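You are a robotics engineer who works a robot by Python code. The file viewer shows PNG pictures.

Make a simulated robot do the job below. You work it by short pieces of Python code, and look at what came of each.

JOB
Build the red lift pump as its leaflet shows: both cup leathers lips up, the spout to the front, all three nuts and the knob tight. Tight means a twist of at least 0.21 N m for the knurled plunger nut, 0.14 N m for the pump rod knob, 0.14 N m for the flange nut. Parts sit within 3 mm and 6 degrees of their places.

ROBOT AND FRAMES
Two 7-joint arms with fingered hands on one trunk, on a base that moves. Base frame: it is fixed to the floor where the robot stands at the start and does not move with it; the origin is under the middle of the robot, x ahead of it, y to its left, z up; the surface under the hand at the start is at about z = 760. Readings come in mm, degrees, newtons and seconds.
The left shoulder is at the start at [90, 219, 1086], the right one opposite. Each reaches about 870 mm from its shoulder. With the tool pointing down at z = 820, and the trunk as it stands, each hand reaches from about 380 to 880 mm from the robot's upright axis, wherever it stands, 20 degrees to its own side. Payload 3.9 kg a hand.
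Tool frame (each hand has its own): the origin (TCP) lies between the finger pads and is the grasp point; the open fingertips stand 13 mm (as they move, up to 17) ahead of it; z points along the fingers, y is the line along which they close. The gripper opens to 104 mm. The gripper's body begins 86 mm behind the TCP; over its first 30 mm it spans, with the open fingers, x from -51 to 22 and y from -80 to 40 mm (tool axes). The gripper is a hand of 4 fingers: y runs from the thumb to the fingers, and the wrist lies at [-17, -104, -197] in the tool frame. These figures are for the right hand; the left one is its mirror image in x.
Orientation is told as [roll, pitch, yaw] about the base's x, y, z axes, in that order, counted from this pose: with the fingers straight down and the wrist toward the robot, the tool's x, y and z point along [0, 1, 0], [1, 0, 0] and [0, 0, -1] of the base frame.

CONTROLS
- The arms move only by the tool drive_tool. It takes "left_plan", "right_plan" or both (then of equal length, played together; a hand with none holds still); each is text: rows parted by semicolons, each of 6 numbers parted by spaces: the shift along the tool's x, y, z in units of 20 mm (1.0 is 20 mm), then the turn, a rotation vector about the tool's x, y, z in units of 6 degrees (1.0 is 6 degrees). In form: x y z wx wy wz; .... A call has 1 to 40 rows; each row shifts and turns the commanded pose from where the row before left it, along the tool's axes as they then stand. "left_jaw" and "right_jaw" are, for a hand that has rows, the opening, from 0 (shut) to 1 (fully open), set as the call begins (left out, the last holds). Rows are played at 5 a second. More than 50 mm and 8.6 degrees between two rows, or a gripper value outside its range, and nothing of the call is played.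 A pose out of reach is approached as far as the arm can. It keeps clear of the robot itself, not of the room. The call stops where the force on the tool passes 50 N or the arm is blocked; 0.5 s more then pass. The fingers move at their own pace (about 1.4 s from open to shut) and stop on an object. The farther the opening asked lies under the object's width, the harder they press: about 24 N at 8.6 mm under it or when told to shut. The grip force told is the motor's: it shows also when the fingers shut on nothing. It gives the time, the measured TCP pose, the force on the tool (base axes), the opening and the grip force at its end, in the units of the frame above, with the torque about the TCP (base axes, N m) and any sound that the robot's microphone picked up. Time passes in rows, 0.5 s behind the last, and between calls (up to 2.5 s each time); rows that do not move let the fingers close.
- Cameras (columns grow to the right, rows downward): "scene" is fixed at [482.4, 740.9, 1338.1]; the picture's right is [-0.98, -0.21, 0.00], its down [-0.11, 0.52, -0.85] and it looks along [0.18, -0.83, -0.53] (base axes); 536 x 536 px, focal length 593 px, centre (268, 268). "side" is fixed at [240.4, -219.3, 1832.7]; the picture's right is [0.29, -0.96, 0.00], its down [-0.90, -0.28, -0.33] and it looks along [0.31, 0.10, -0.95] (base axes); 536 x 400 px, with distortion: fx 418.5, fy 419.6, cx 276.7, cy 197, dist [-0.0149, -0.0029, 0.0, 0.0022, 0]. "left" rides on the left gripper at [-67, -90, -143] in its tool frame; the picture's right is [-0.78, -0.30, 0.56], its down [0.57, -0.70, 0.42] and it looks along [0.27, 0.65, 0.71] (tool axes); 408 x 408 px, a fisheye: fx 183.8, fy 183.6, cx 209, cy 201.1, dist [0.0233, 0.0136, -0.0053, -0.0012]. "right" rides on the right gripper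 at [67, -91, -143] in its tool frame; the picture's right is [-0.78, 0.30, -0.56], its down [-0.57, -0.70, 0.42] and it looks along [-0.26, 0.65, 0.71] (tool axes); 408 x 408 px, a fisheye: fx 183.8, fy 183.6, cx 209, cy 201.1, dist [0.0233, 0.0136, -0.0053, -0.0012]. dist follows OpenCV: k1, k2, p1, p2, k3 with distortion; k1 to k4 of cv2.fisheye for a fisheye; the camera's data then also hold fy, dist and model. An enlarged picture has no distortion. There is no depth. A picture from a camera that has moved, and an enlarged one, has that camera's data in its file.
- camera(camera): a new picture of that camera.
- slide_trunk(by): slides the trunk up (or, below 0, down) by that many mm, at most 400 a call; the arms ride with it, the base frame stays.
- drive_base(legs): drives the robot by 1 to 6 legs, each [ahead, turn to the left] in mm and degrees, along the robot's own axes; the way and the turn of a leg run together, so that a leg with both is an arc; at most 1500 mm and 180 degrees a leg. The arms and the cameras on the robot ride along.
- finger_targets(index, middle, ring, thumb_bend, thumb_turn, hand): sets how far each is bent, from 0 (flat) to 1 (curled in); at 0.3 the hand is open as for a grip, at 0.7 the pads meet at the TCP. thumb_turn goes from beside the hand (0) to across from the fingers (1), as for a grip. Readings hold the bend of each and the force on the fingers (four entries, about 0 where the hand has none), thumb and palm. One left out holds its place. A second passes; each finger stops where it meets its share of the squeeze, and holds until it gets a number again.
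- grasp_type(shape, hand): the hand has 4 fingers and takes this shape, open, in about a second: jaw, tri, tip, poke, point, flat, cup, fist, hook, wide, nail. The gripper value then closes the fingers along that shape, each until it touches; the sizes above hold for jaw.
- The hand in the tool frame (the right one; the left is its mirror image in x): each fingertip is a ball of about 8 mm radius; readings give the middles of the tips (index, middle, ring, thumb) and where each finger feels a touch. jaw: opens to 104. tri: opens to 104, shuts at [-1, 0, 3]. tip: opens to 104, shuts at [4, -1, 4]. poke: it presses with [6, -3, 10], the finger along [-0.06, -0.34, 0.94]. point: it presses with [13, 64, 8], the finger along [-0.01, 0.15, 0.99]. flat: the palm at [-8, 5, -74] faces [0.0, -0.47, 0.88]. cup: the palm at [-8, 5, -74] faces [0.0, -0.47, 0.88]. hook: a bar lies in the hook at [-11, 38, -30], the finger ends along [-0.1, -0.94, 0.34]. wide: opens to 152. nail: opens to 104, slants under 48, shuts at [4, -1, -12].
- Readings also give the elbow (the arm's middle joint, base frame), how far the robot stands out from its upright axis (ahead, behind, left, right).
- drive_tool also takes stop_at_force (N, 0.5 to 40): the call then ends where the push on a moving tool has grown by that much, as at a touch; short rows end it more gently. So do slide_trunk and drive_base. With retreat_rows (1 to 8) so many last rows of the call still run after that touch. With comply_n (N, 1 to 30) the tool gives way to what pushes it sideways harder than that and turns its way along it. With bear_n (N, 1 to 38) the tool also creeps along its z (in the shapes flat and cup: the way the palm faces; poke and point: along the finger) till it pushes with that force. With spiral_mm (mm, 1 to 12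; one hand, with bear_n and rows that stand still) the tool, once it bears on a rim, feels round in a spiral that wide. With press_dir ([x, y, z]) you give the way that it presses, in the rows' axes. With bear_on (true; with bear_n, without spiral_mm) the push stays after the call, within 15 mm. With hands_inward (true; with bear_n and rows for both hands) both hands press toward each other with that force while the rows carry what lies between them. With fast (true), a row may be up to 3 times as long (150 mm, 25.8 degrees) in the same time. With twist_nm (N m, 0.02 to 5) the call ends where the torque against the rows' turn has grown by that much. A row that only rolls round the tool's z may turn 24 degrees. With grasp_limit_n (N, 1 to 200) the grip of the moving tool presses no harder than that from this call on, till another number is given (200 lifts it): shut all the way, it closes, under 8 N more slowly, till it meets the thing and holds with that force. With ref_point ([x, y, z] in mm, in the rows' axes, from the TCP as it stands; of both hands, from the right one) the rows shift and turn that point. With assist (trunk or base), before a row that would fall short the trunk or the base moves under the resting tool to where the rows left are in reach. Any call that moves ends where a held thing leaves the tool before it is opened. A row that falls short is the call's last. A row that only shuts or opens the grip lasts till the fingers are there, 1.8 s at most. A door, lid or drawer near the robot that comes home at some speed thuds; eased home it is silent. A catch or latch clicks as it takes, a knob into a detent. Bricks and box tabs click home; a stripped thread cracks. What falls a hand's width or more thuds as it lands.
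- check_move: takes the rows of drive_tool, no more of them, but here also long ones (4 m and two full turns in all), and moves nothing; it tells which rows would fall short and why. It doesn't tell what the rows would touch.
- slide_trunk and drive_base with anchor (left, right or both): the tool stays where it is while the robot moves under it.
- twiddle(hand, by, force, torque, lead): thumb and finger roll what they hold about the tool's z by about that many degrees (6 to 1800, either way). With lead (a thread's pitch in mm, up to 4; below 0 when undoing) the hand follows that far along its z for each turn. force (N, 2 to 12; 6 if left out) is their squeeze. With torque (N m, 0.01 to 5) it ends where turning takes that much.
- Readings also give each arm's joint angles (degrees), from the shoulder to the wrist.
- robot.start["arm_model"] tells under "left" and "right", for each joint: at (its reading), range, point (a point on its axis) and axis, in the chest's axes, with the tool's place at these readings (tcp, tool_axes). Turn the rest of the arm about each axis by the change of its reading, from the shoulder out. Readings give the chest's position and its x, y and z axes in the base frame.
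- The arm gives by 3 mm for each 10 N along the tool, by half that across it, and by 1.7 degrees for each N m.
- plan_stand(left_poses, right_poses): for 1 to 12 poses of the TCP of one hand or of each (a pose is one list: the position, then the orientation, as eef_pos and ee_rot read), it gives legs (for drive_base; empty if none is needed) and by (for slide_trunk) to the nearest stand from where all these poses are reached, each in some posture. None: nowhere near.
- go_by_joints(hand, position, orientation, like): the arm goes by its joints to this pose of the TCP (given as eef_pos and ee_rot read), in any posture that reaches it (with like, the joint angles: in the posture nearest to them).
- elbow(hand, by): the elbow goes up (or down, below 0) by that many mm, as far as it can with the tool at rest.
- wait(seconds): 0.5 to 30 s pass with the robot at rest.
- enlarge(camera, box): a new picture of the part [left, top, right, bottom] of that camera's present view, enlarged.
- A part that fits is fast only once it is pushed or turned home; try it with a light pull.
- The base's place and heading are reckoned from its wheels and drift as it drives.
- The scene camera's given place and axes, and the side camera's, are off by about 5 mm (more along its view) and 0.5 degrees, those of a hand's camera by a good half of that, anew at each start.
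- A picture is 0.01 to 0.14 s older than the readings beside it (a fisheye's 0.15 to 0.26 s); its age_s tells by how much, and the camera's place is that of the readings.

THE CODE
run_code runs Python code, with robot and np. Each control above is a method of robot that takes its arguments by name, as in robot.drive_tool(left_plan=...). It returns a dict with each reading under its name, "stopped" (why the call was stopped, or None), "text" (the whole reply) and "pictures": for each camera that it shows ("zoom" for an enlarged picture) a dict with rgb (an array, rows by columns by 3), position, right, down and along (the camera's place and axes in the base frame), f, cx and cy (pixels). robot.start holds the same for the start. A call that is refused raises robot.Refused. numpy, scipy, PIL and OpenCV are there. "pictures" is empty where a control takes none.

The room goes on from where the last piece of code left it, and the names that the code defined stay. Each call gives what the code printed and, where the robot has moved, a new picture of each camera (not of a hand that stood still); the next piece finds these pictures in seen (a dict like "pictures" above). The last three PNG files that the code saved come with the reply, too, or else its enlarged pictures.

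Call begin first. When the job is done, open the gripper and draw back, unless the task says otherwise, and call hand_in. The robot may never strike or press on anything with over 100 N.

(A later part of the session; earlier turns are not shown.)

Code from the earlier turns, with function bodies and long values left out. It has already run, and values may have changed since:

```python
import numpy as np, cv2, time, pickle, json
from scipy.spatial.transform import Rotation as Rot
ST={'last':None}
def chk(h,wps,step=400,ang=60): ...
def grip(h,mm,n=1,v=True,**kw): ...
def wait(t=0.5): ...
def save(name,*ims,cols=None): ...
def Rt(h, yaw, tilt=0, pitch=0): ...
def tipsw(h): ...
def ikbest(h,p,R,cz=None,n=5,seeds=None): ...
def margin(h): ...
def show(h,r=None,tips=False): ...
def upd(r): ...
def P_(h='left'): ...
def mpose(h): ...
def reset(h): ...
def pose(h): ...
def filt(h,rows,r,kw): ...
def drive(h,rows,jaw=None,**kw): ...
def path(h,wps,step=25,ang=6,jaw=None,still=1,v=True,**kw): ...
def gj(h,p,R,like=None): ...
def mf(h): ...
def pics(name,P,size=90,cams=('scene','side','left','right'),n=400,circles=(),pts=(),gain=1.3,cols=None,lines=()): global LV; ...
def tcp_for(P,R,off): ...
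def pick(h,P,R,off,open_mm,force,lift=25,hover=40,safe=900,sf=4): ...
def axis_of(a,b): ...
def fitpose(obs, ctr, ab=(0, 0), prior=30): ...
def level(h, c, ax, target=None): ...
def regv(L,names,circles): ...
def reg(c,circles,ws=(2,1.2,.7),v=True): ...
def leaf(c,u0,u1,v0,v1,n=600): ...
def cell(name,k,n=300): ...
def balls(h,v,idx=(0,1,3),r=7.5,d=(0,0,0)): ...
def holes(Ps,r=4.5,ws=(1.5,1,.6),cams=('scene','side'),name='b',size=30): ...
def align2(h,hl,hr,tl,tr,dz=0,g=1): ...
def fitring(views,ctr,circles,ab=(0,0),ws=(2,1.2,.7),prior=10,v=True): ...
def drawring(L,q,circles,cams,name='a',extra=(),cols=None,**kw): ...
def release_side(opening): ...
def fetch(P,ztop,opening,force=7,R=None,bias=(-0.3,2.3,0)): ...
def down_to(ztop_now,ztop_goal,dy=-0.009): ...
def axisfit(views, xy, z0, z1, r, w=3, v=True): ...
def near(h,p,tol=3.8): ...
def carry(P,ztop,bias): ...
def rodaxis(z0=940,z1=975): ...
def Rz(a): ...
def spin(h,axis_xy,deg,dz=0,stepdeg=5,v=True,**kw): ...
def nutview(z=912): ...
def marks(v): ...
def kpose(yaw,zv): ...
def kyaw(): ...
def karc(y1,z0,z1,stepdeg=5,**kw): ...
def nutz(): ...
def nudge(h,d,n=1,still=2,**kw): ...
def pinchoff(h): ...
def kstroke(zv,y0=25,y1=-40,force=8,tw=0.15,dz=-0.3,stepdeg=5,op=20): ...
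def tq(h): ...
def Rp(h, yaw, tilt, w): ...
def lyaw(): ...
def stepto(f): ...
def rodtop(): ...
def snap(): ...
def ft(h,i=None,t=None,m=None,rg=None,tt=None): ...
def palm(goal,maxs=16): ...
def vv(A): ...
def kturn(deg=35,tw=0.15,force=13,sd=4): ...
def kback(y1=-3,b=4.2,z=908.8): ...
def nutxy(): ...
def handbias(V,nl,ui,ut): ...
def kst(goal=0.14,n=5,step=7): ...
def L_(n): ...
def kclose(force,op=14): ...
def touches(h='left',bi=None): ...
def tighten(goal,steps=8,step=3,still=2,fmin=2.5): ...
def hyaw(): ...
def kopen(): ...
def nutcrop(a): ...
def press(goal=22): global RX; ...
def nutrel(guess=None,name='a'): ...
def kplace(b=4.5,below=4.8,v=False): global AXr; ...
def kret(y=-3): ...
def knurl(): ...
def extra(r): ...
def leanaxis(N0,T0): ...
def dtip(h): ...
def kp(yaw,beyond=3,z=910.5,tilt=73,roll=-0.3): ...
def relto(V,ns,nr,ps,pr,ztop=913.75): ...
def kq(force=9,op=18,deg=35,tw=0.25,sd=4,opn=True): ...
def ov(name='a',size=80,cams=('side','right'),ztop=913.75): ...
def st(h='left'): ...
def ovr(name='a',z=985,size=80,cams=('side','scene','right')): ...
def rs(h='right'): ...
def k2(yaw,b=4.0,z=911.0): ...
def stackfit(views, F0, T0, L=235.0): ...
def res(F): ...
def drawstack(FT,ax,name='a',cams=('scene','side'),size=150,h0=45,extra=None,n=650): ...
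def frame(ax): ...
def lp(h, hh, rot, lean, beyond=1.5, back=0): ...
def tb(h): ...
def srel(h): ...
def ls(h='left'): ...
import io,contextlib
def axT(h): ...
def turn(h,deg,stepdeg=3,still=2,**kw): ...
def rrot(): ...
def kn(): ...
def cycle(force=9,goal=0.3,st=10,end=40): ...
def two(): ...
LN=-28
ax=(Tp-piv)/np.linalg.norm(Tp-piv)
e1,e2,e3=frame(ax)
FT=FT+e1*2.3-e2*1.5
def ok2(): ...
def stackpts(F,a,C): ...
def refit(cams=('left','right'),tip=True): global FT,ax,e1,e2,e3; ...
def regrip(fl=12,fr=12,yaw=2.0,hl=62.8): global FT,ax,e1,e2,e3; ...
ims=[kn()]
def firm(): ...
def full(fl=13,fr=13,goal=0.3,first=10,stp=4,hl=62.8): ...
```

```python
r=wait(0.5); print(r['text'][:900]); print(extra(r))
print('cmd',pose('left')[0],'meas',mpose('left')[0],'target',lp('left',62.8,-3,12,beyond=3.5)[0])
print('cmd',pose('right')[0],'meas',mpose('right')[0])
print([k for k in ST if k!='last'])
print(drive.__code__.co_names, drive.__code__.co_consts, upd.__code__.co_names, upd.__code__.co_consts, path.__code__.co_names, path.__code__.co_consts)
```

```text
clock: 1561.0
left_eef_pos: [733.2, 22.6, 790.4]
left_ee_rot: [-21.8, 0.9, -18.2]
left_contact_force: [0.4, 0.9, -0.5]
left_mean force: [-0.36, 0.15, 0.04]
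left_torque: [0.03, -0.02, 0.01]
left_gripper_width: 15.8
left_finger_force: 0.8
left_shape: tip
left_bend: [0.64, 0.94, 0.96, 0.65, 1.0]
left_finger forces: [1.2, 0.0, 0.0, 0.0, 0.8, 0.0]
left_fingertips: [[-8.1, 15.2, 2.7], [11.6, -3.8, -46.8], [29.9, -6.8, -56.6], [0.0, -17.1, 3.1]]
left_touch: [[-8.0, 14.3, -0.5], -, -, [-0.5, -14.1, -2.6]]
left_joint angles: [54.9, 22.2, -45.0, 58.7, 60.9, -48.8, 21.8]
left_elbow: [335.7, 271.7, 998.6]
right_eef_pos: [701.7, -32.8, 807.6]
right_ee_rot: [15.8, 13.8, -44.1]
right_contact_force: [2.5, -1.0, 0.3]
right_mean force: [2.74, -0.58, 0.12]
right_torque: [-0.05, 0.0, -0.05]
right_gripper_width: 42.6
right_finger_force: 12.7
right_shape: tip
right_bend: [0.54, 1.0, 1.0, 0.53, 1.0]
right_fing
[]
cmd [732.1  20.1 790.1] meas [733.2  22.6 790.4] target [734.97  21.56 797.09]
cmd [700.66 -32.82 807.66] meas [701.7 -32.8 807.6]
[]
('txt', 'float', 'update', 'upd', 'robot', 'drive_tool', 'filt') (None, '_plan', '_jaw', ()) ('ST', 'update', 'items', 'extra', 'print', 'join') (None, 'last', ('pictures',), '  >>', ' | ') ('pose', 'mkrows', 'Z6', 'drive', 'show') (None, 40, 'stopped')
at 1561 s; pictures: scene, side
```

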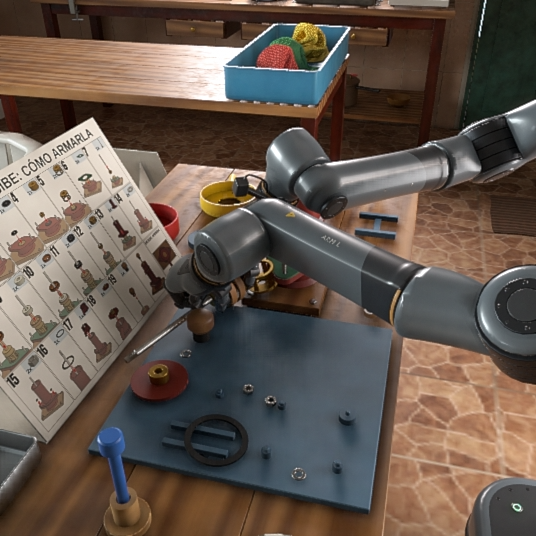

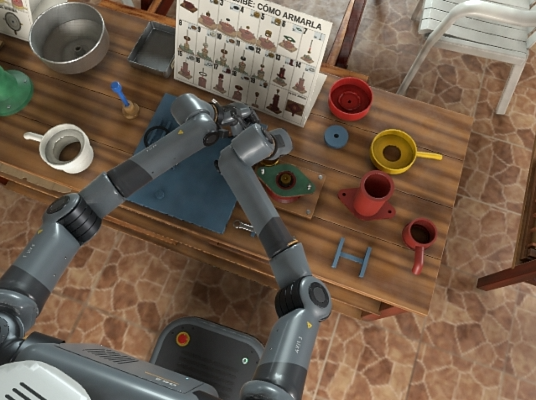

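```python
grip('left',40,n=3,v=False); grip('right',59,n=3,v=False); wait(0.5); ls('left')
r=path('left',[lp('left',63.5,-3,12,beyond=2)],step=4,ang=3,still=2,v=False); ls('left'); print(ST['last']['left_finger forces'])
refit()
drawstack(FT,ax,extra=lambda v:tb('left')(v)+tb('right')(v),cams=('left','right'),n=650,h0=45,size=130)
drawstack(FT,ax,cams=('scene',),n=650,h0=160,size=200,name='b')
```

```text
l t=1565.4 d=57.9 g=0.1 ff=[0.0, 0.0, 0.1, 0.0, 0.0, 0.1] F=[0.34, 0.17, 0.09] T=[-0.01, 0.0, 0.01] rel=[[62.6, 26.6, -9.2], [58.6, -31.1, -12.1]] j2:45 
l t=1566.5 d=57.9 g=0.0 ff=[0.0, 0.1, 0.1, 0.1, 0.0, 0.0] F=[0.17, 0.67, -0.11] T=[-0.03, -0.01, -0.03] rel=[[65.4, 27.4, -0.2], [61.4, -30.4, -3.1]] j2:46 
[0.0, 0.1, 0.1, 0.1, 0.0, 0.0]
refit [ 0.9 -0.8 -1.9] [702.7 -35.  810.6] [ 0.5   0.85 -0.17]
at 1567 s; pictures: scene, right, left, side, a.png, b.png
```

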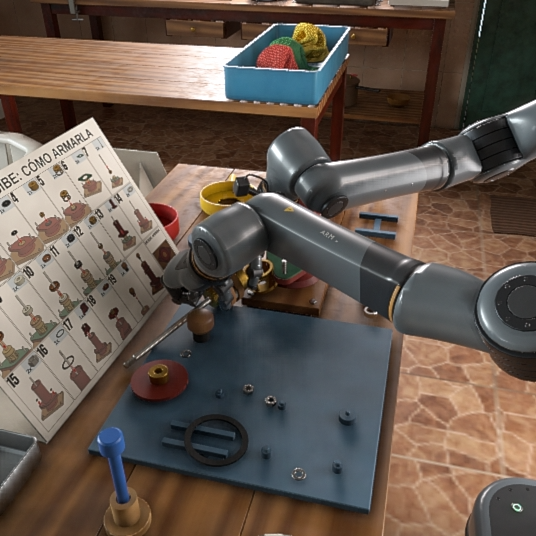

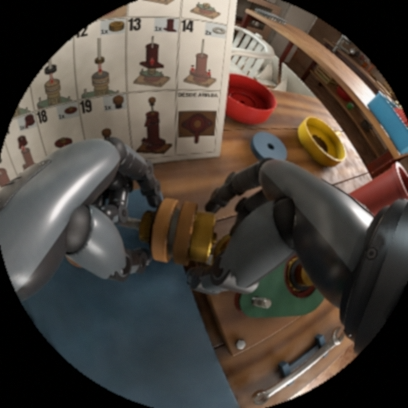

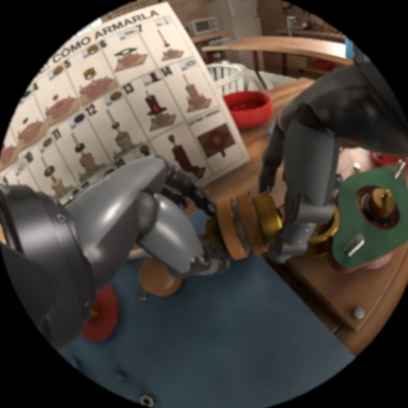

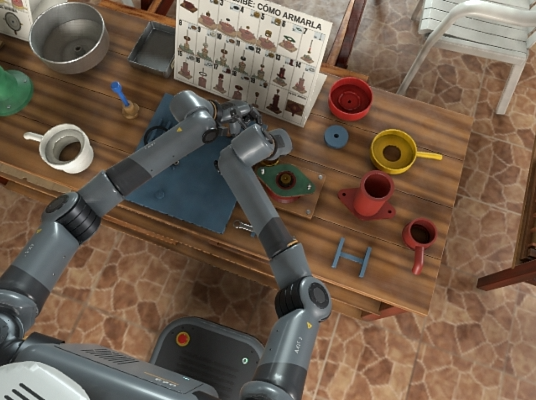

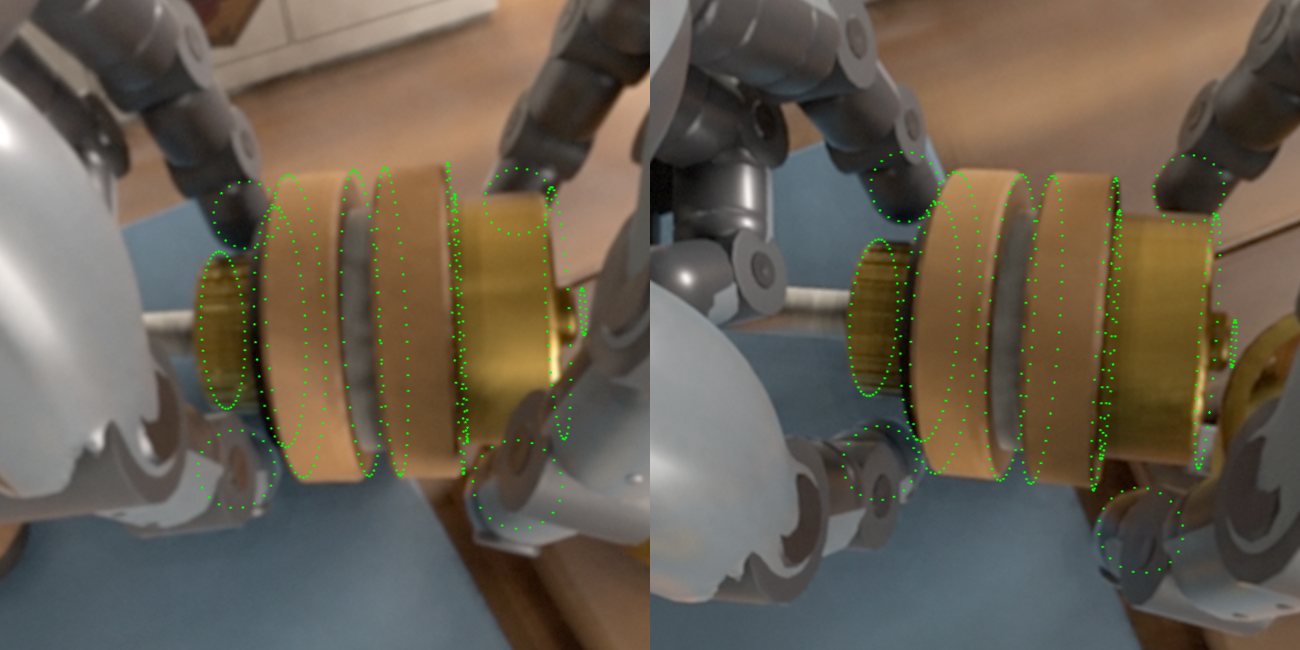

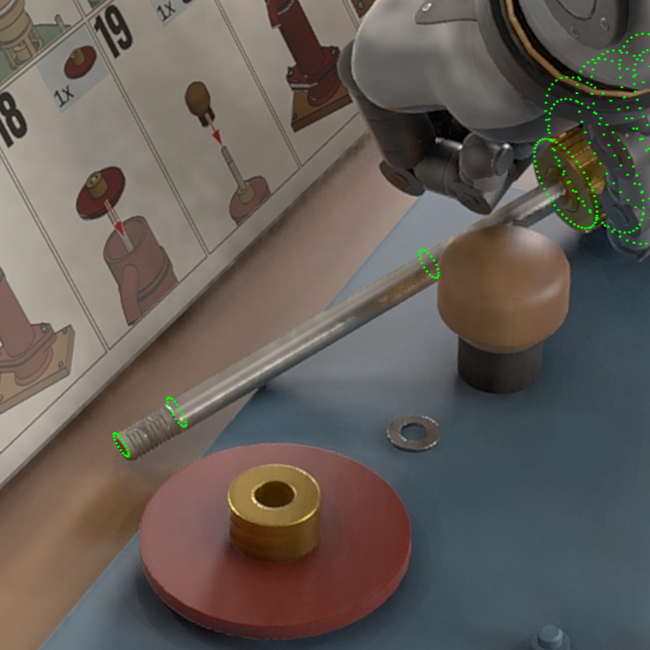

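```python
def regrip(fl=12,fr=12,yaw=2.0,hl=62.8):
    global FT,ax,e1,e2,e3
    P0=FT+ax*38; ax=ax+e2*np.radians(yaw); ax/=np.linalg.norm(ax); FT=P0-ax*38; e1,e2,e3=frame(ax)
    p,R=lp('right',7,12,LN,beyond=3.0); path('right',[(p+e2*2.0,R)],step=5,ang=3,still=1,v=False)
    p,R=lp('left',hl,-3,12,beyond=4.0); path('left',[(p+e2*0.5,R)],step=5,ang=3,still=2,v=False)
    print(srel('left'),srel('right'))
    assert -7.5<np.mean(np.array(srel('left'))[:,2])<-1.5
    grip('left',13,n=4,v=False,grasp_limit_n=fl)
    grip('right',31,n=4,v=False,grasp_limit_n=fr); two(); print(ST['last']['left_finger forces'],srel('left'),srel('right'))
def ok2():
    r=ST['last']; return (not r['stopped']) and r['left_finger forces'][0]>7 and r['left_finger forces'][4]>7 and dtip('left')>33 and np.linalg.norm(r['left_mean force'])<9 and dtip('right')>54
regrip(15,15,1.0)
if firm():
    two(); turn('right',12,stepdeg=6); two()
    while rrot()<39 and ok2() and axT('left')<0.33:
        turn('right',4,stepdeg=4); two()
```

```text
[[64.4, 29.2, -2.5], [60.5, -28.6, -5.5]] [[6.6, 36.5, -10.5], [9.7, -35.7, 6.5]]
rot=12 TL=-0.047 TR=0.021 | L w=20.5 d=34.9 [14.7, 14.2] F=[-0.6 -1.6  2.7] | R w=41.2 d=56.9 [14.7, 13.5] F=[1.2 0.  0.1] 
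[14.7, 0.0, 0.0, 0.0, 14.2, 0.0] [[63.6, 18.4, -3.4], [63.9, -16.4, -4.8]] [[7.8, 27.6, -8.3], [8.1, -28.1, 3.4]]
rot=12 TL=-0.032 TR=0.027 | L w=20.5 d=34.9 [14.8, 14.2] F=[-0.3 -1.7  2.4] | R w=41.2 d=56.9 [14.7, 13.5] F=[ 1.3 -0.4  0.2] 
rot=24 TL=0.121 TR=-0.302 | L w=21.5 d=34.1 [15.7, 15.8] F=[-0.3 -1.5  3.2] | R w=40.4 d=57.8 [15.4, 12.4] F=[ 4.  -0.5 -0.3] 
rot=27 TL=0.225 TR=-0.323 | L w=20.5 d=35.1 [14.8, 15.2] F=[-1.1 -1.5  3.8] | R w=40.4 d=58.0 [15.9, 13.2] F=[ 3.2 -1.1  0.1] 
rot=32 TL=0.099 TR=-0.189 | L w=18.2 d=34.5 [14.0, 11.5] F=[-0.6 -1.4 -0.2] | R w=40.3 d=58.0 [15.3, 13.6] F=[ 2.  -0.2 -0.4] 
rot=36 TL=0.117 TR=-0.120 | L w=17.7 d=33.6 [14.1, 12.4] F=[ 0.2 -1.1 -1.6] | R w=40.4 d=57.7 [14.6, 14.2] F=[ 1.2 -0.   0. ] 
rot=40 TL=0.150 TR=-0.213 | L w=17.6 d=32.9 [14.4, 12.0] F=[-0.4 -2.1 -1.3] | R w=40.3 d=57.7 [15.0, 13.8] F=[1.5 0.3 0.5]
at 1576 s; pictures: scene, right, left, side
```

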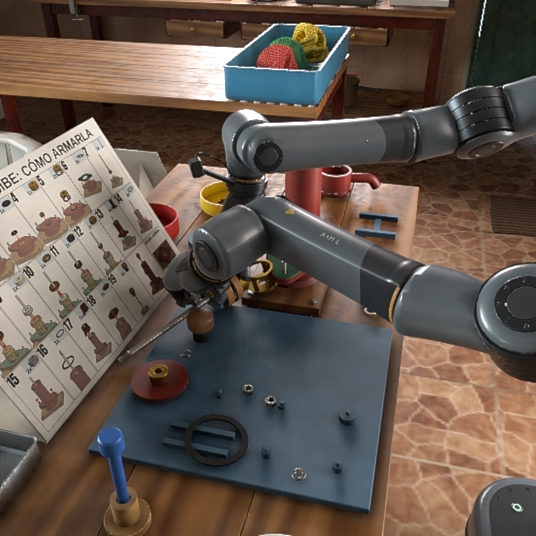

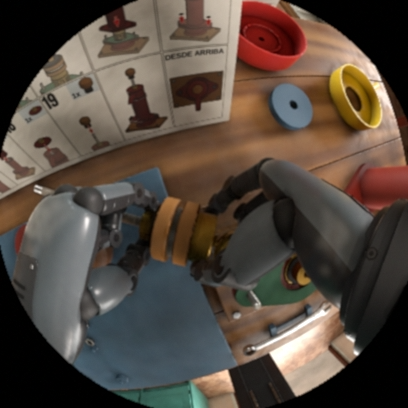

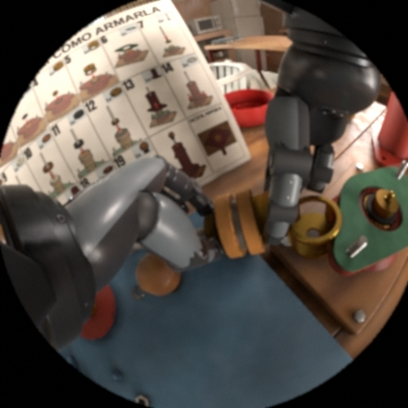

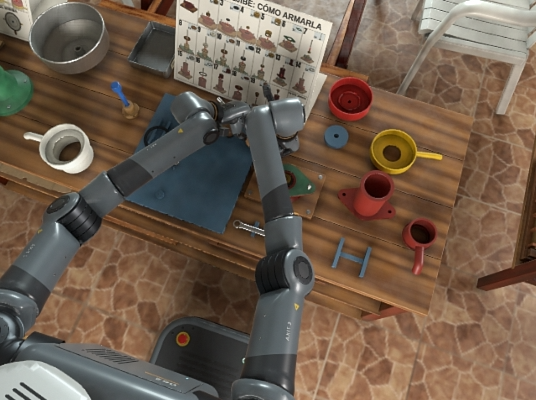

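```python
def two():
    r=ST['last']; print(f"rot={rrot():.0f} TL={axT('left'):.3f} TR={axT('right'):.3f} | L w={r['left_gripper_width']} d={dtip('left')} g={r['left_finger_force']} {r['left_finger forces'][0::4]} F={np.round(r['left_mean force'],1)} p={r['left_eef_pos']} cz={r['chest position'][2]} | R d={dtip('right')} {r['right_finger forces'][0::4]} F={np.round(r['right_mean force'],1)} {r['stopped'] or ''}")
two()
grip('right',59,n=3,v=False); grip('left',40,n=3,v=False)
turn('right',12-rrot(),stepdeg=6,still=2); two()
refit(); yaw=np.clip(np.degrees(np.arctan2(ax[1],ax[0]))-57.5,-1.5,1.5)
regrip(14,16,yaw,62.5)
grip('left',9,n=3,v=False,grasp_limit_n=21)
def ok2():
    r=ST['last']; return (not r['stopped']) and r['left_finger forces'][0]>9 and r['left_finger forces'][4]>9 and dtip('left')>31 and np.linalg.norm(r['left_mean force'])<10 and dtip('right')>54
ims=[kn()]
if firm():
    two(); turn('right',12,stepdeg=6); two(); ims.append(kn())
    while rrot()<37 and ok2() and axT('left')<0.33:
        turn('right',4,stepdeg=4); two(); ims.append(kn())
save('b',*ims[:6],cols=3)
```

```text
rot=40 TL=0.150 TR=-0.213 | L w=17.6 d=32.9 g=12.3 [14.4, 12.0] F=[-0.4 -2.1 -1.3] p=[735.0, 23.0, 795.2] cz=1129.5 | R d=57.7 [15.0, 13.8] F=[1.5 0.3 0.5] 
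rot=12 TL=0.023 TR=0.020 | L w=39.9 d=56.4 g=0.1 [0.2, 0.0] F=[0.3 0.1 0.3] p=[736.0, 23.4, 795.0] cz=1130.0 | R d=75.8 [0.6, 0.1] F=[-0.2 -0.5 -0. ] 
refit [ 2.3  6.1 -2.3] [709.8 -36.7 810.2] [ 0.48  0.86 -0.17]
[[64.1, 29.0, -2.8], [59.3, -28.0, -5.3]] [[7.5, 36.6, -9.8], [10.9, -37.2, 6.3]]
rot=12 TL=-0.017 TR=0.062 | L w=23.8 d=38.5 g=13.7 [12.3, 12.6] F=[-0.4 -1.8  1.5] p=[740.8, 23.3, 795.0] cz=1130.0 | R d=57.9 [16.3, 13.8] F=[ 1.  -0.8 -0.2] 
[12.3, 0.1, 0.1, 0.1, 12.6, 0.1] [[62.6, 19.9, -2.0], [62.7, -18.4, -5.4]] [[8.6, 27.1, -9.1], [8.4, -29.3, 4.2]]
rot=12 TL=-0.058 TR=0.049 | L w=21.1 d=37.3 g=21.2 [20.4, 21.0] F=[-1.9 -0.6  1.9] p=[740.8, 23.3, 795.1] cz=1130.0 | R d=57.9 [16.8, 13.8] F=[ 2.4 -1.4 -0.1] 
rot=24 TL=0.147 TR=-0.179 | L w=22.2 d=35.7 g=20.9 [0.1, 0.1] F=[-0.8 -0.2  3.1] p=[741.5, 22.0, 798.0] cz=1130.0 | R d=57.8 [17.4, 15.0] F=[ 4.2 -0.6  0. ]
at 1589 s; pictures: scene, right, left, side, b.png
```

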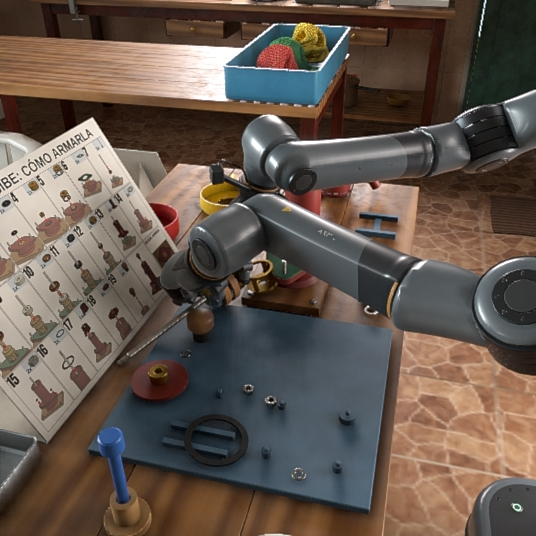

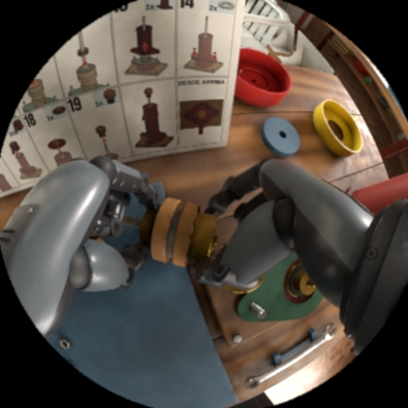

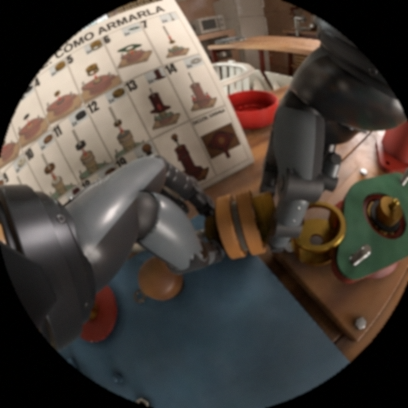

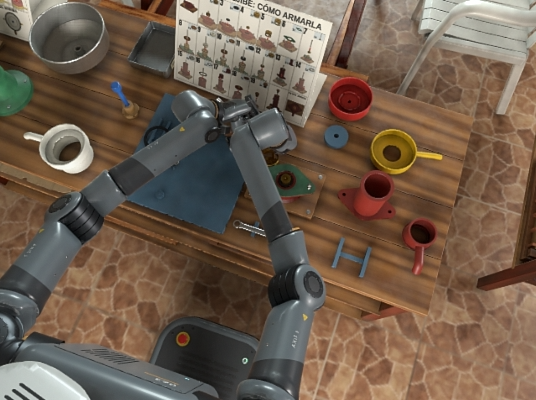

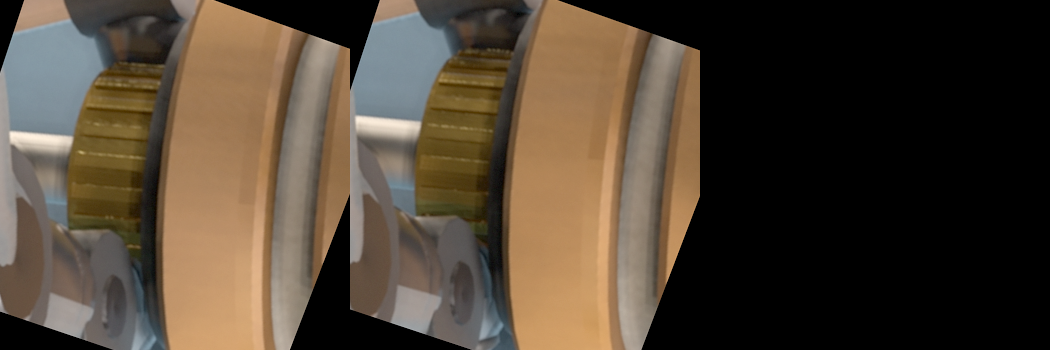

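```python
wait(0.5); two()
ims=[kn()]
def ok3():
    r=ST['last']; return (not r['stopped']) and r['left_finger_force']>9 and dtip('left')>31 and np.linalg.norm(r['left_mean force'])<10 and dtip('right')>54
while rrot()<39 and ok3() and axT('left')<0.33:
    turn('right',5,stepdeg=5); two(); ims.append(kn())
save('b',*ims[:6],cols=3)
```

```text
rot=24 TL=-0.070 TR=-0.009 | L w=19.5 d=30.2 g=21.0 [17.3, 21.5] F=[-2.9  1.3 16.7] p=[741.1, 21.2, 806.1] cz=1130.7 | R d=57.2 [17.6, 14.0] F=[ 3.7 -0.6 -0.1]
at 1590 s; pictures: scene, left, side, b.png
```

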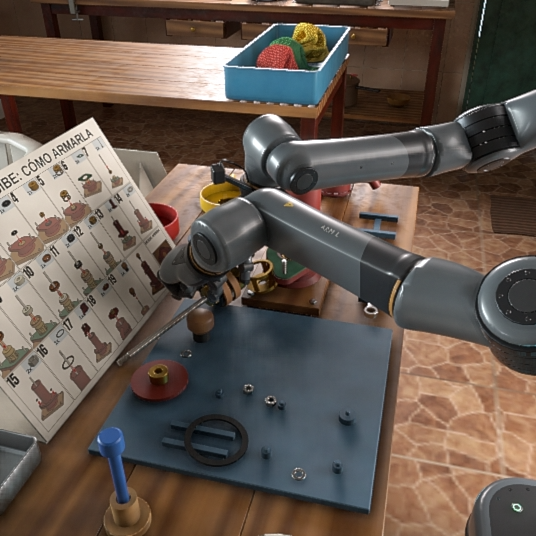

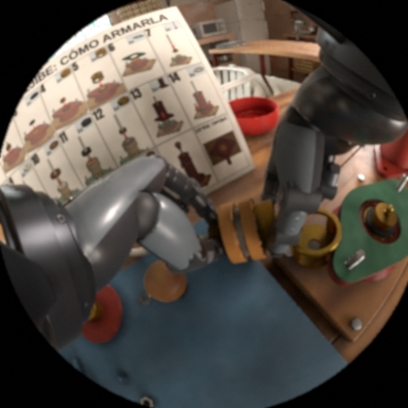

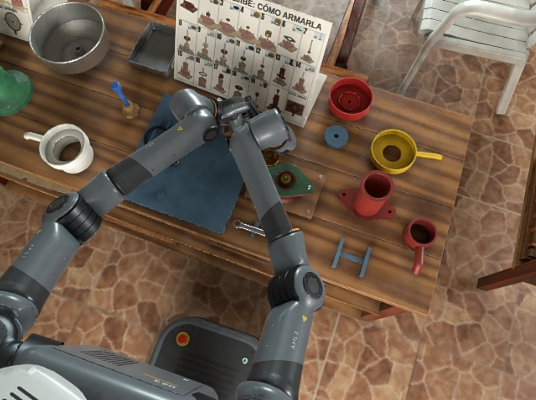

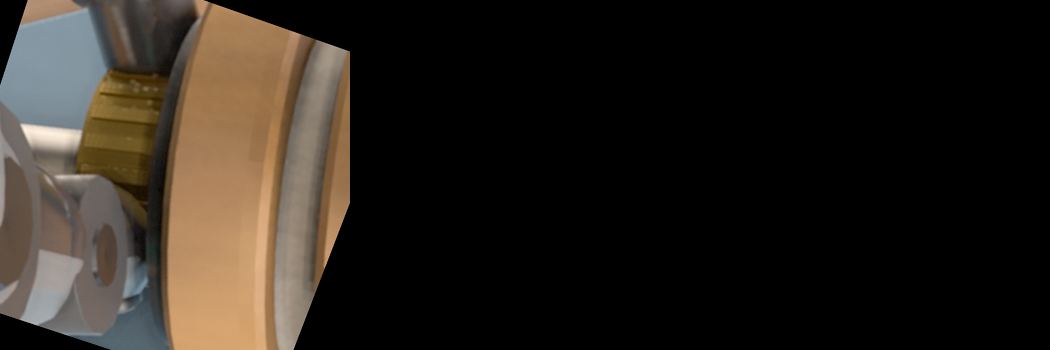

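```python
grip('left',42,n=4,v=False,grasp_limit_n=14); two()
grip('right',59,n=3,v=False); wait(0.5); two(); print(srel('left'),srel('right'),ST['last']['left_finger forces'])
refit()
drawstack(FT,ax,extra=lambda v:tb('left')(v)+tb('right')(v),cams=('left','right'),n=650,h0=45,size=130)
drawstack(FT,ax,cams=('scene',),n=650,h0=130,size=260,name='b')
for rot in (8,4,-10,-20):
    f=io.StringIO()
    with contextlib.redirect_stdout(f): o=chk('left',[lp('left',62.8,rot,12,beyond=4)])
    print(rot,f.getvalue().strip()[:300])
```

```text
rot=24 TL=0.004 TR=-0.030 | L w=43.0 d=59.4 g=0.0 [0.0, 0.0] F=[-0.5  0.8  0.5] p=[742.2, 21.2, 807.3] cz=1130.9 | R d=58.0 [15.8, 14.9] F=[ 0.6 -1.1  0.2] 
rot=24 TL=0.017 TR=0.009 | L w=42.6 d=59.6 g=0.1 [0.1, 0.0] F=[ 0.2  0.4 -0.2] p=[742.0, 20.7, 807.6] cz=1130.9 | R d=76.7 [0.0, 0.1] F=[-0.2  0.4 -0.6] 
[[63.0, 31.2, 8.6], [57.7, -28.2, 6.0]] [[6.8, 33.5, -18.5], [8.7, -35.8, 14.1]] [0.1, 0.0, 0.0, 0.1, 0.0, 0.0]
refit [-3.  -1.2 -0.7] [706.8 -38.3 810.7] [ 0.49  0.85 -0.17]
8 
4 
-10 
-20
at 1596 s; pictures: scene, right, left, side, a.png, b.png
```

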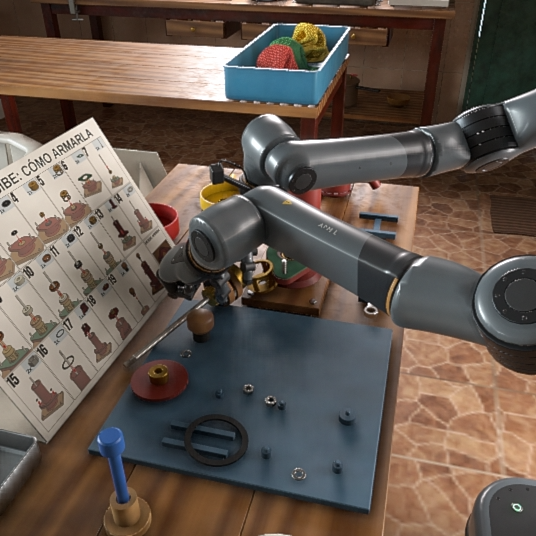

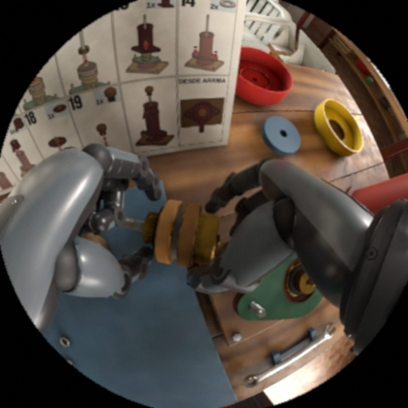

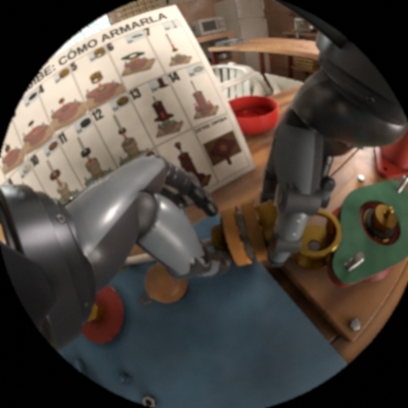

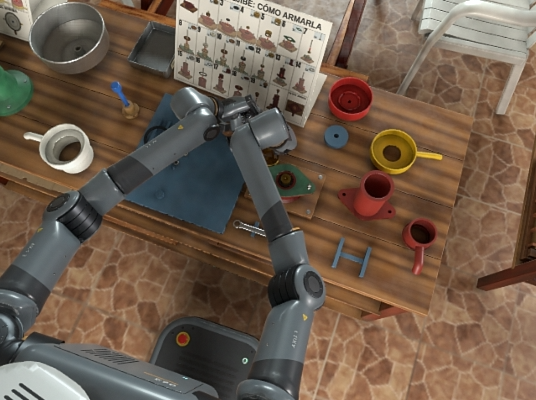

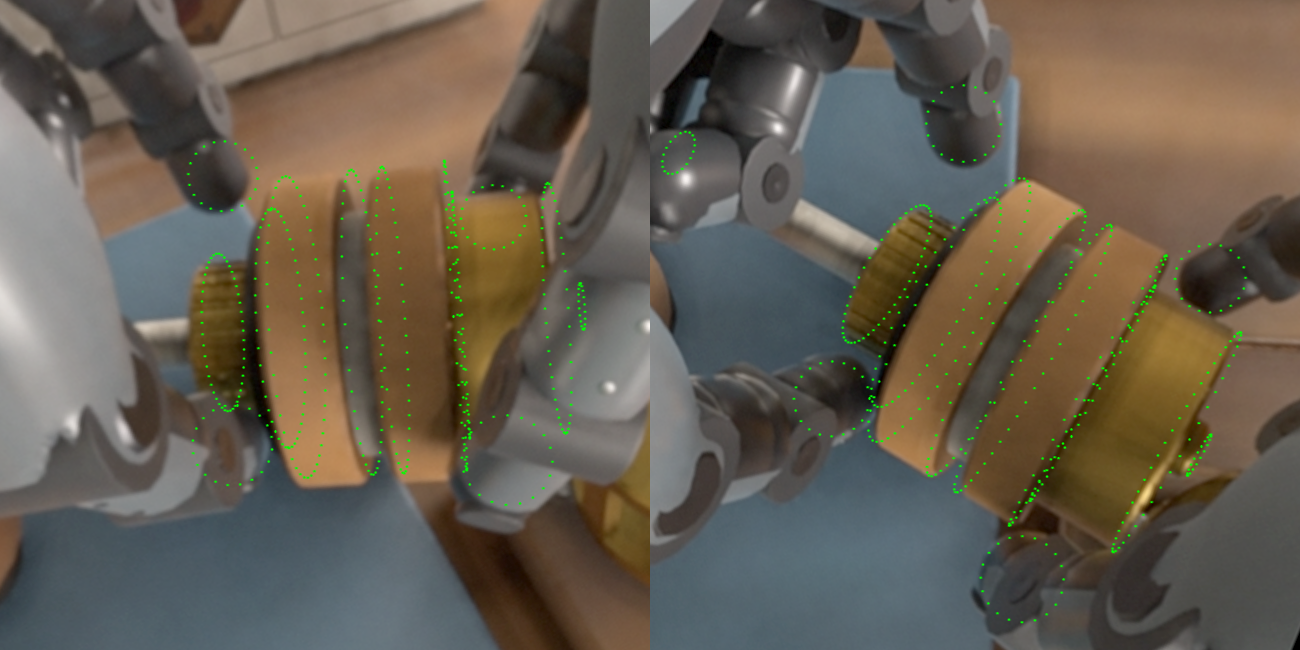

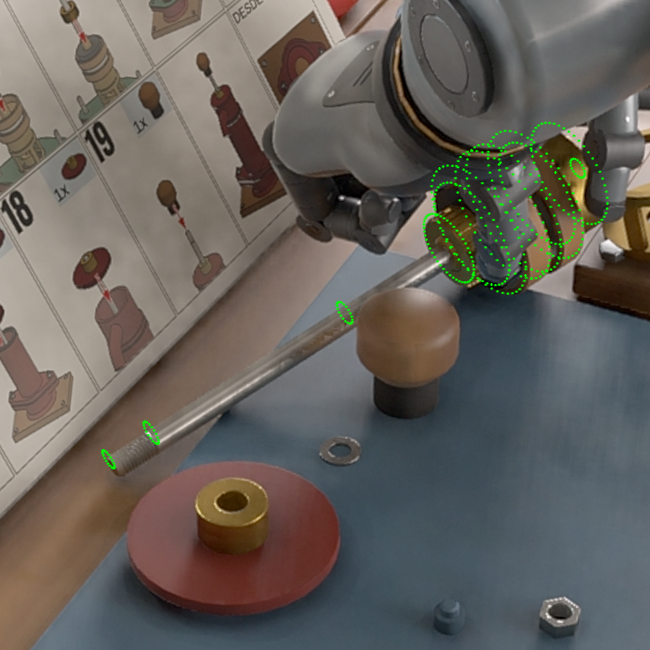

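```python
for rot in (8,4,-10,-20):
    print(rot,str(chk('left',[lp('left',62.8,rot,12,beyond=4)]))[:260])
p,R=lp('right',7,30,LN,beyond=3.0); path('right',[(p+e2*1.5,R)],step=5,ang=3,still=2,v=False)
print(srel('right'))
for rot in (8,4):
    print(rot,str(chk('left',[lp('left',62.8,rot,12,beyond=4)]))[:260])
```

```text
8 every row is in reach
left fingertips at the last pose, as now bent (base frame): [[759.0, 3.0, 779.0], [748.0, 44.0, 825.0], [751.0, 65.0, 827.0], [707.0, 29.0, 788.0]]
4 every row is in reach
left fingertips at the last pose, as now bent (base frame): [[760.0, 3.0, 781.0], [746.0, 45.0, 824.0], [748.0, 66.0, 826.0], [707.0, 29.0, 786.0]]
-10 every row is in reach
left fingertips at the last pose, as now bent (base frame): [[761.0, 4.0, 788.0], [737.0, 50.0, 822.0], [739.0, 71.0, 821.0], [708.0, 27.0, 779.0]]
-20 every row is in reach
left fingertips at the last pose, as now bent (base frame): [[761.0, 5.0, 793.0], [731.0, 53.0, 819.0], [732.0, 74.0, 816.0], [709.0, 25.0, 774.0]]
[[6.6, 31.0, -21.5], [8.4, -34.5, 18.3]]
8 every row is in reach
left fingertips at the last pose, as now bent (base frame): [[759.0, 3.0, 779.0], [748.0, 44.0, 825.0], [751.0, 65.0, 827.0], [707.0, 29.0, 788.0]]
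4 every row is in reach
left fingertips at the last pose, as now bent (base frame): [[760.0, 3.0, 781.0], [746.0, 45.0, 824.0], [748.0, 66.0, 826.0], [707.0, 29.0, 786.0]]
at 1597 s; pictures: scene, right, side
```

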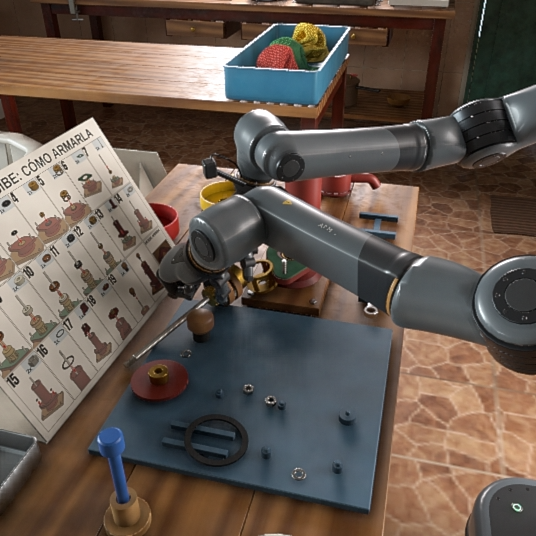

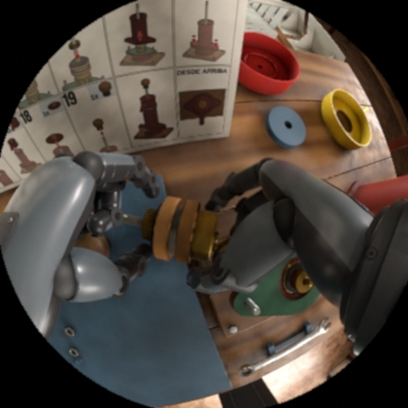

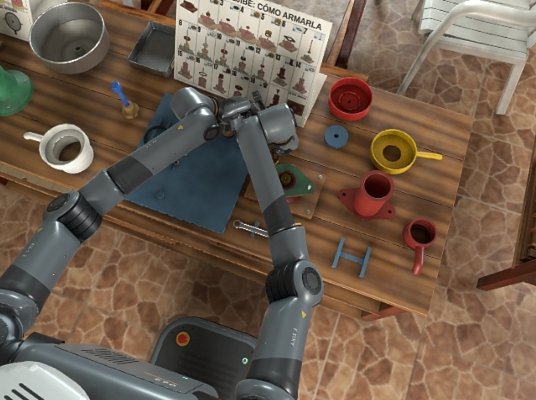

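```python
print(robot.check_move(left_plan='0 0 0 0 0 0')['text']); print(tipsw('left').round(0))
nudge('left',(0,0,4),n=1,still=3); reset('left'); ls('left')
print(robot.check_move(left_plan='0 0 0 0 0 0')['text']); print(tipsw('left').round(0))
print(robot.check_move(right_plan='0 0 0 0 0 0')['text']); print(tipsw('right').round(0))
```

```text
every row is in reach
left fingertips at the last pose, as now bent (base frame): [[765.0, 4.0, 795.0], [746.0, 49.0, 834.0], [748.0, 70.0, 834.0], [712.0, 29.0, 793.0]]
[[766.   4. 807.]
 [747.  49. 845.]
 [749.  70. 846.]
 [712.  29. 805.]]
l t=1597.7 d=59.6 g=0.1 ff=[0.0, 0.0, 0.0, 0.0, 0.1, 0.0] F=[0.05, 0.06, 0.0] T=[-0.01, 0.04, 0.0] rel=[[66.1, 31.0, 0.6], [61.5, -28.4, -1.9]] j2:44 
every row is in reach
left fingertips at the last pose, as now bent (base frame): [[765.0, 4.0, 799.0], [746.0, 49.0, 838.0], [749.0, 70.0, 838.0], [712.0, 29.0, 797.0]]
[[764.   4. 799.]
 [745.  49. 838.]
 [748.  70. 838.]
 [711.  29. 797.]]
every row is in reach
right fingertips at the last pose, as now bent (base frame): [[733.0, -50.0, 787.0], [704.0, -63.0, 846.0], [688.0, -76.0, 852.0], [680.0, -10.0, 826.0]]
[[733. -50. 787.]
 [704. -63. 846.]
 [688. -76. 853.]
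 [681. -10. 826.]]
at 1598 s; pictures: scene, left, side
```

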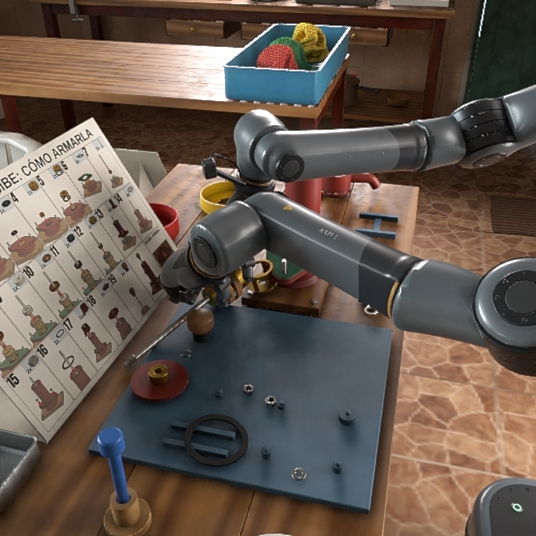

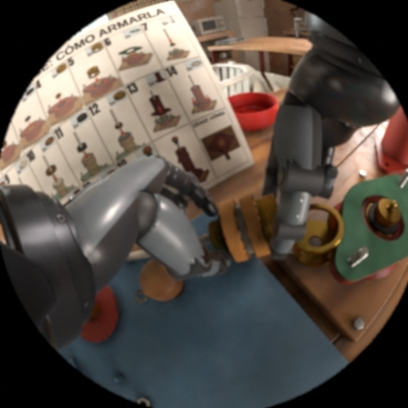

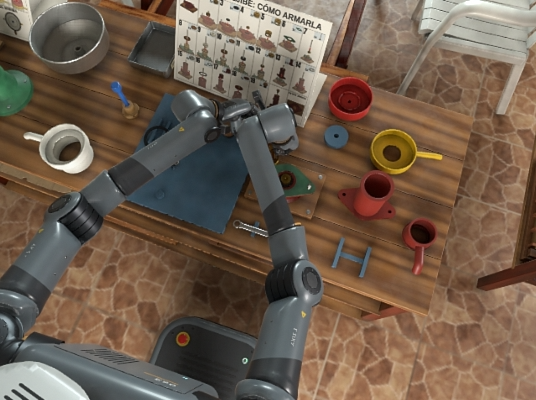

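```python
import re
def cmdoff(h):
    t=robot.check_move(**{h+'_plan':'0 0 0 0 0 0'})['text']; A=np.array(eval(t[t.index('[['):t.index(']]')+2]))
    p,R=mpose(h); return (A-(p+np.array(ST['last'][h+'_fingertips'])@R.T)).mean(0).round(1)
def lrot():
    M=pose('left')[1]@lp('left',62.8,0,12)[1].T; return np.degrees(Rot.from_matrix(M).as_rotvec()@e1)
refit()
p,R=lp('left',63.0,8,12,beyond=4.5); path('left',[(p+e2*0.5,R)],step=5,ang=3,still=2,v=False)
print(srel('left'),srel('right'),cmdoff('left'),cmdoff('right'))
grip('right',31,n=4,v=False,grasp_limit_n=14)
grip('left',13,n=5,v=False,grasp_limit_n=14); two()
ims=[kn()]
if ok2():
    r=turn('left',-21,stepdeg=5.3,still=1,twist_nm=0.30); print(lrot()); two()
ims.append(kn()); save('b',*ims); print(cmdoff('left'),cmdoff('right'))
```

```text
refit [ 0.6 -0.1 -0.8] [707.5 -38.  810.6] [ 0.48  0.86 -0.17]
[[65.1, 28.3, -8.5], [60.0, -30.5, 0.2]] [[5.5, 30.6, -21.5], [8.2, -34.8, 18.4]] [ 1.4 -0.7  0.4] [ 0.4 -0.5 -0.3]
rot=30 TL=0.062 TR=-0.039 | L w=19.1 d=40.4 g=14.5 [14.8, 15.9] F=[0.4 1.  4.2] p=[737.9, 20.9, 798.5] cz=1130.8 | R d=57.7 [13.8, 12.5] F=[ 0.4 -0.7 -0. ] 
-12.829806187489016
rot=30 TL=0.232 TR=-0.147 | L w=18.3 d=39.2 g=14.0 [16.5, 16.7] F=[0.4 1.  4.2] p=[738.8, 20.3, 796.4] cz=1130.9 | R d=57.7 [13.3, 12.3] F=[ 0.4 -0.7 -0. ] 
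[ 0.4  1.2 -0.2] [-1.1 -0.9  1. ]
at 1604 s; pictures: scene, right, left, side, b.png
```

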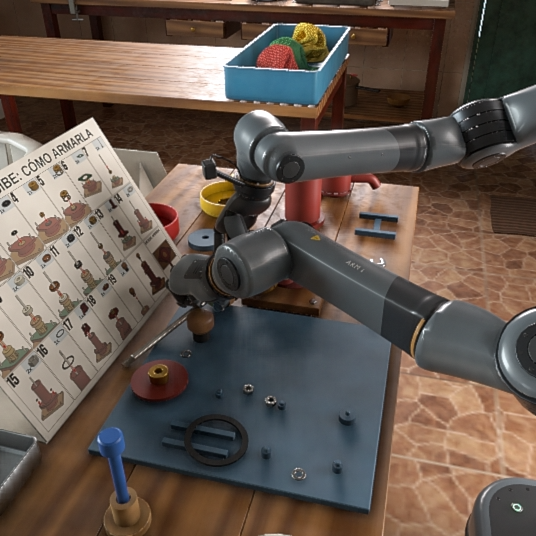

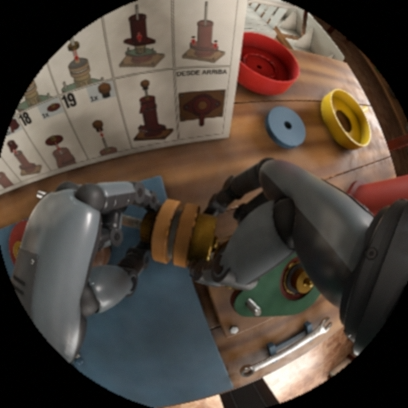

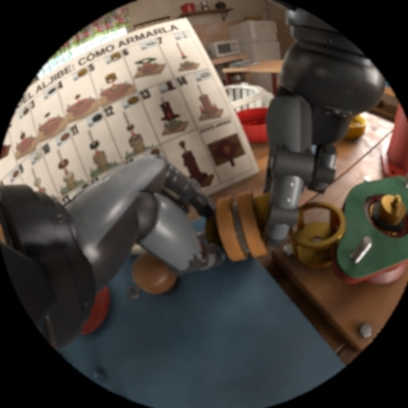

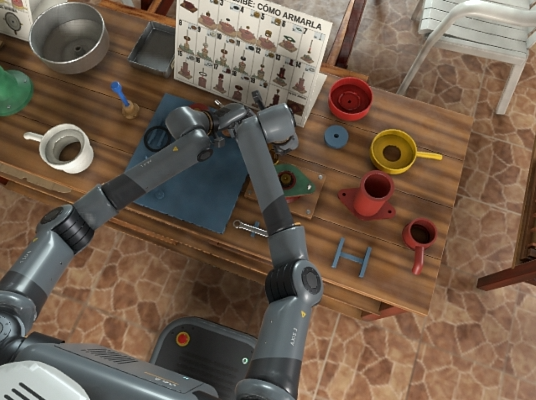

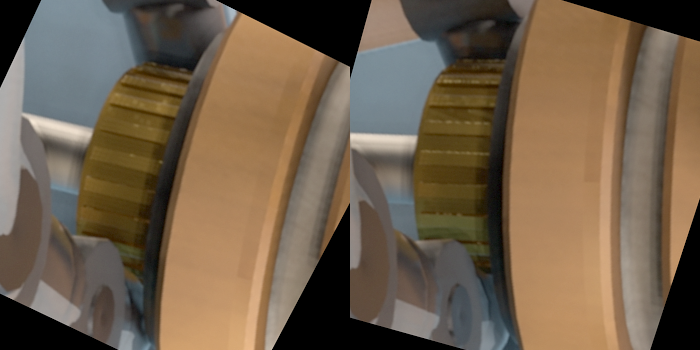

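```python
r=turn('left',-5,stepdeg=5,still=2); two(); print(lrot(),r['left_finger forces'])
if ok2():
    r=turn('right',9,stepdeg=4.5,still=2); two(); print(r['left_finger forces'])
    wait(0.5); two()
ims.append(kn()); save('b',*ims)
```

```text
rot=30 TL=0.222 TR=-0.181 | L w=18.2 d=39.2 g=13.8 [15.3, 17.0] F=[-0.7 -0.4 -0.8] p=[739.5, 20.5, 795.6] cz=1130.9 | R d=57.7 [13.4, 12.4] F=[0.8 0.2 0.1] 
-17.69306816518567 [15.3, 0.0, 0.0, 0.1, 17.0, 0.0]
rot=39 TL=0.234 TR=-0.267 | L w=17.3 d=40.2 g=13.3 [16.1, 16.8] F=[-0.4 -0.2 -0.4] p=[739.6, 20.4, 795.7] cz=1130.9 | R d=57.7 [15.0, 12.4] F=[ 1.9 -0.9  0.3] 
[16.1, 0.0, 0.0, 0.0, 16.8, 0.0]
rot=39 TL=0.252 TR=-0.252 | L w=17.6 d=40.6 g=12.8 [15.5, 16.4] F=[-0.7  1.2 -0.6] p=[739.6, 20.6, 795.6] cz=1130.9 | R d=57.7 [15.1, 12.5] F=[ 1.7 -1.6  0.1]
at 1606 s; pictures: scene, right, left, side, b.png
```

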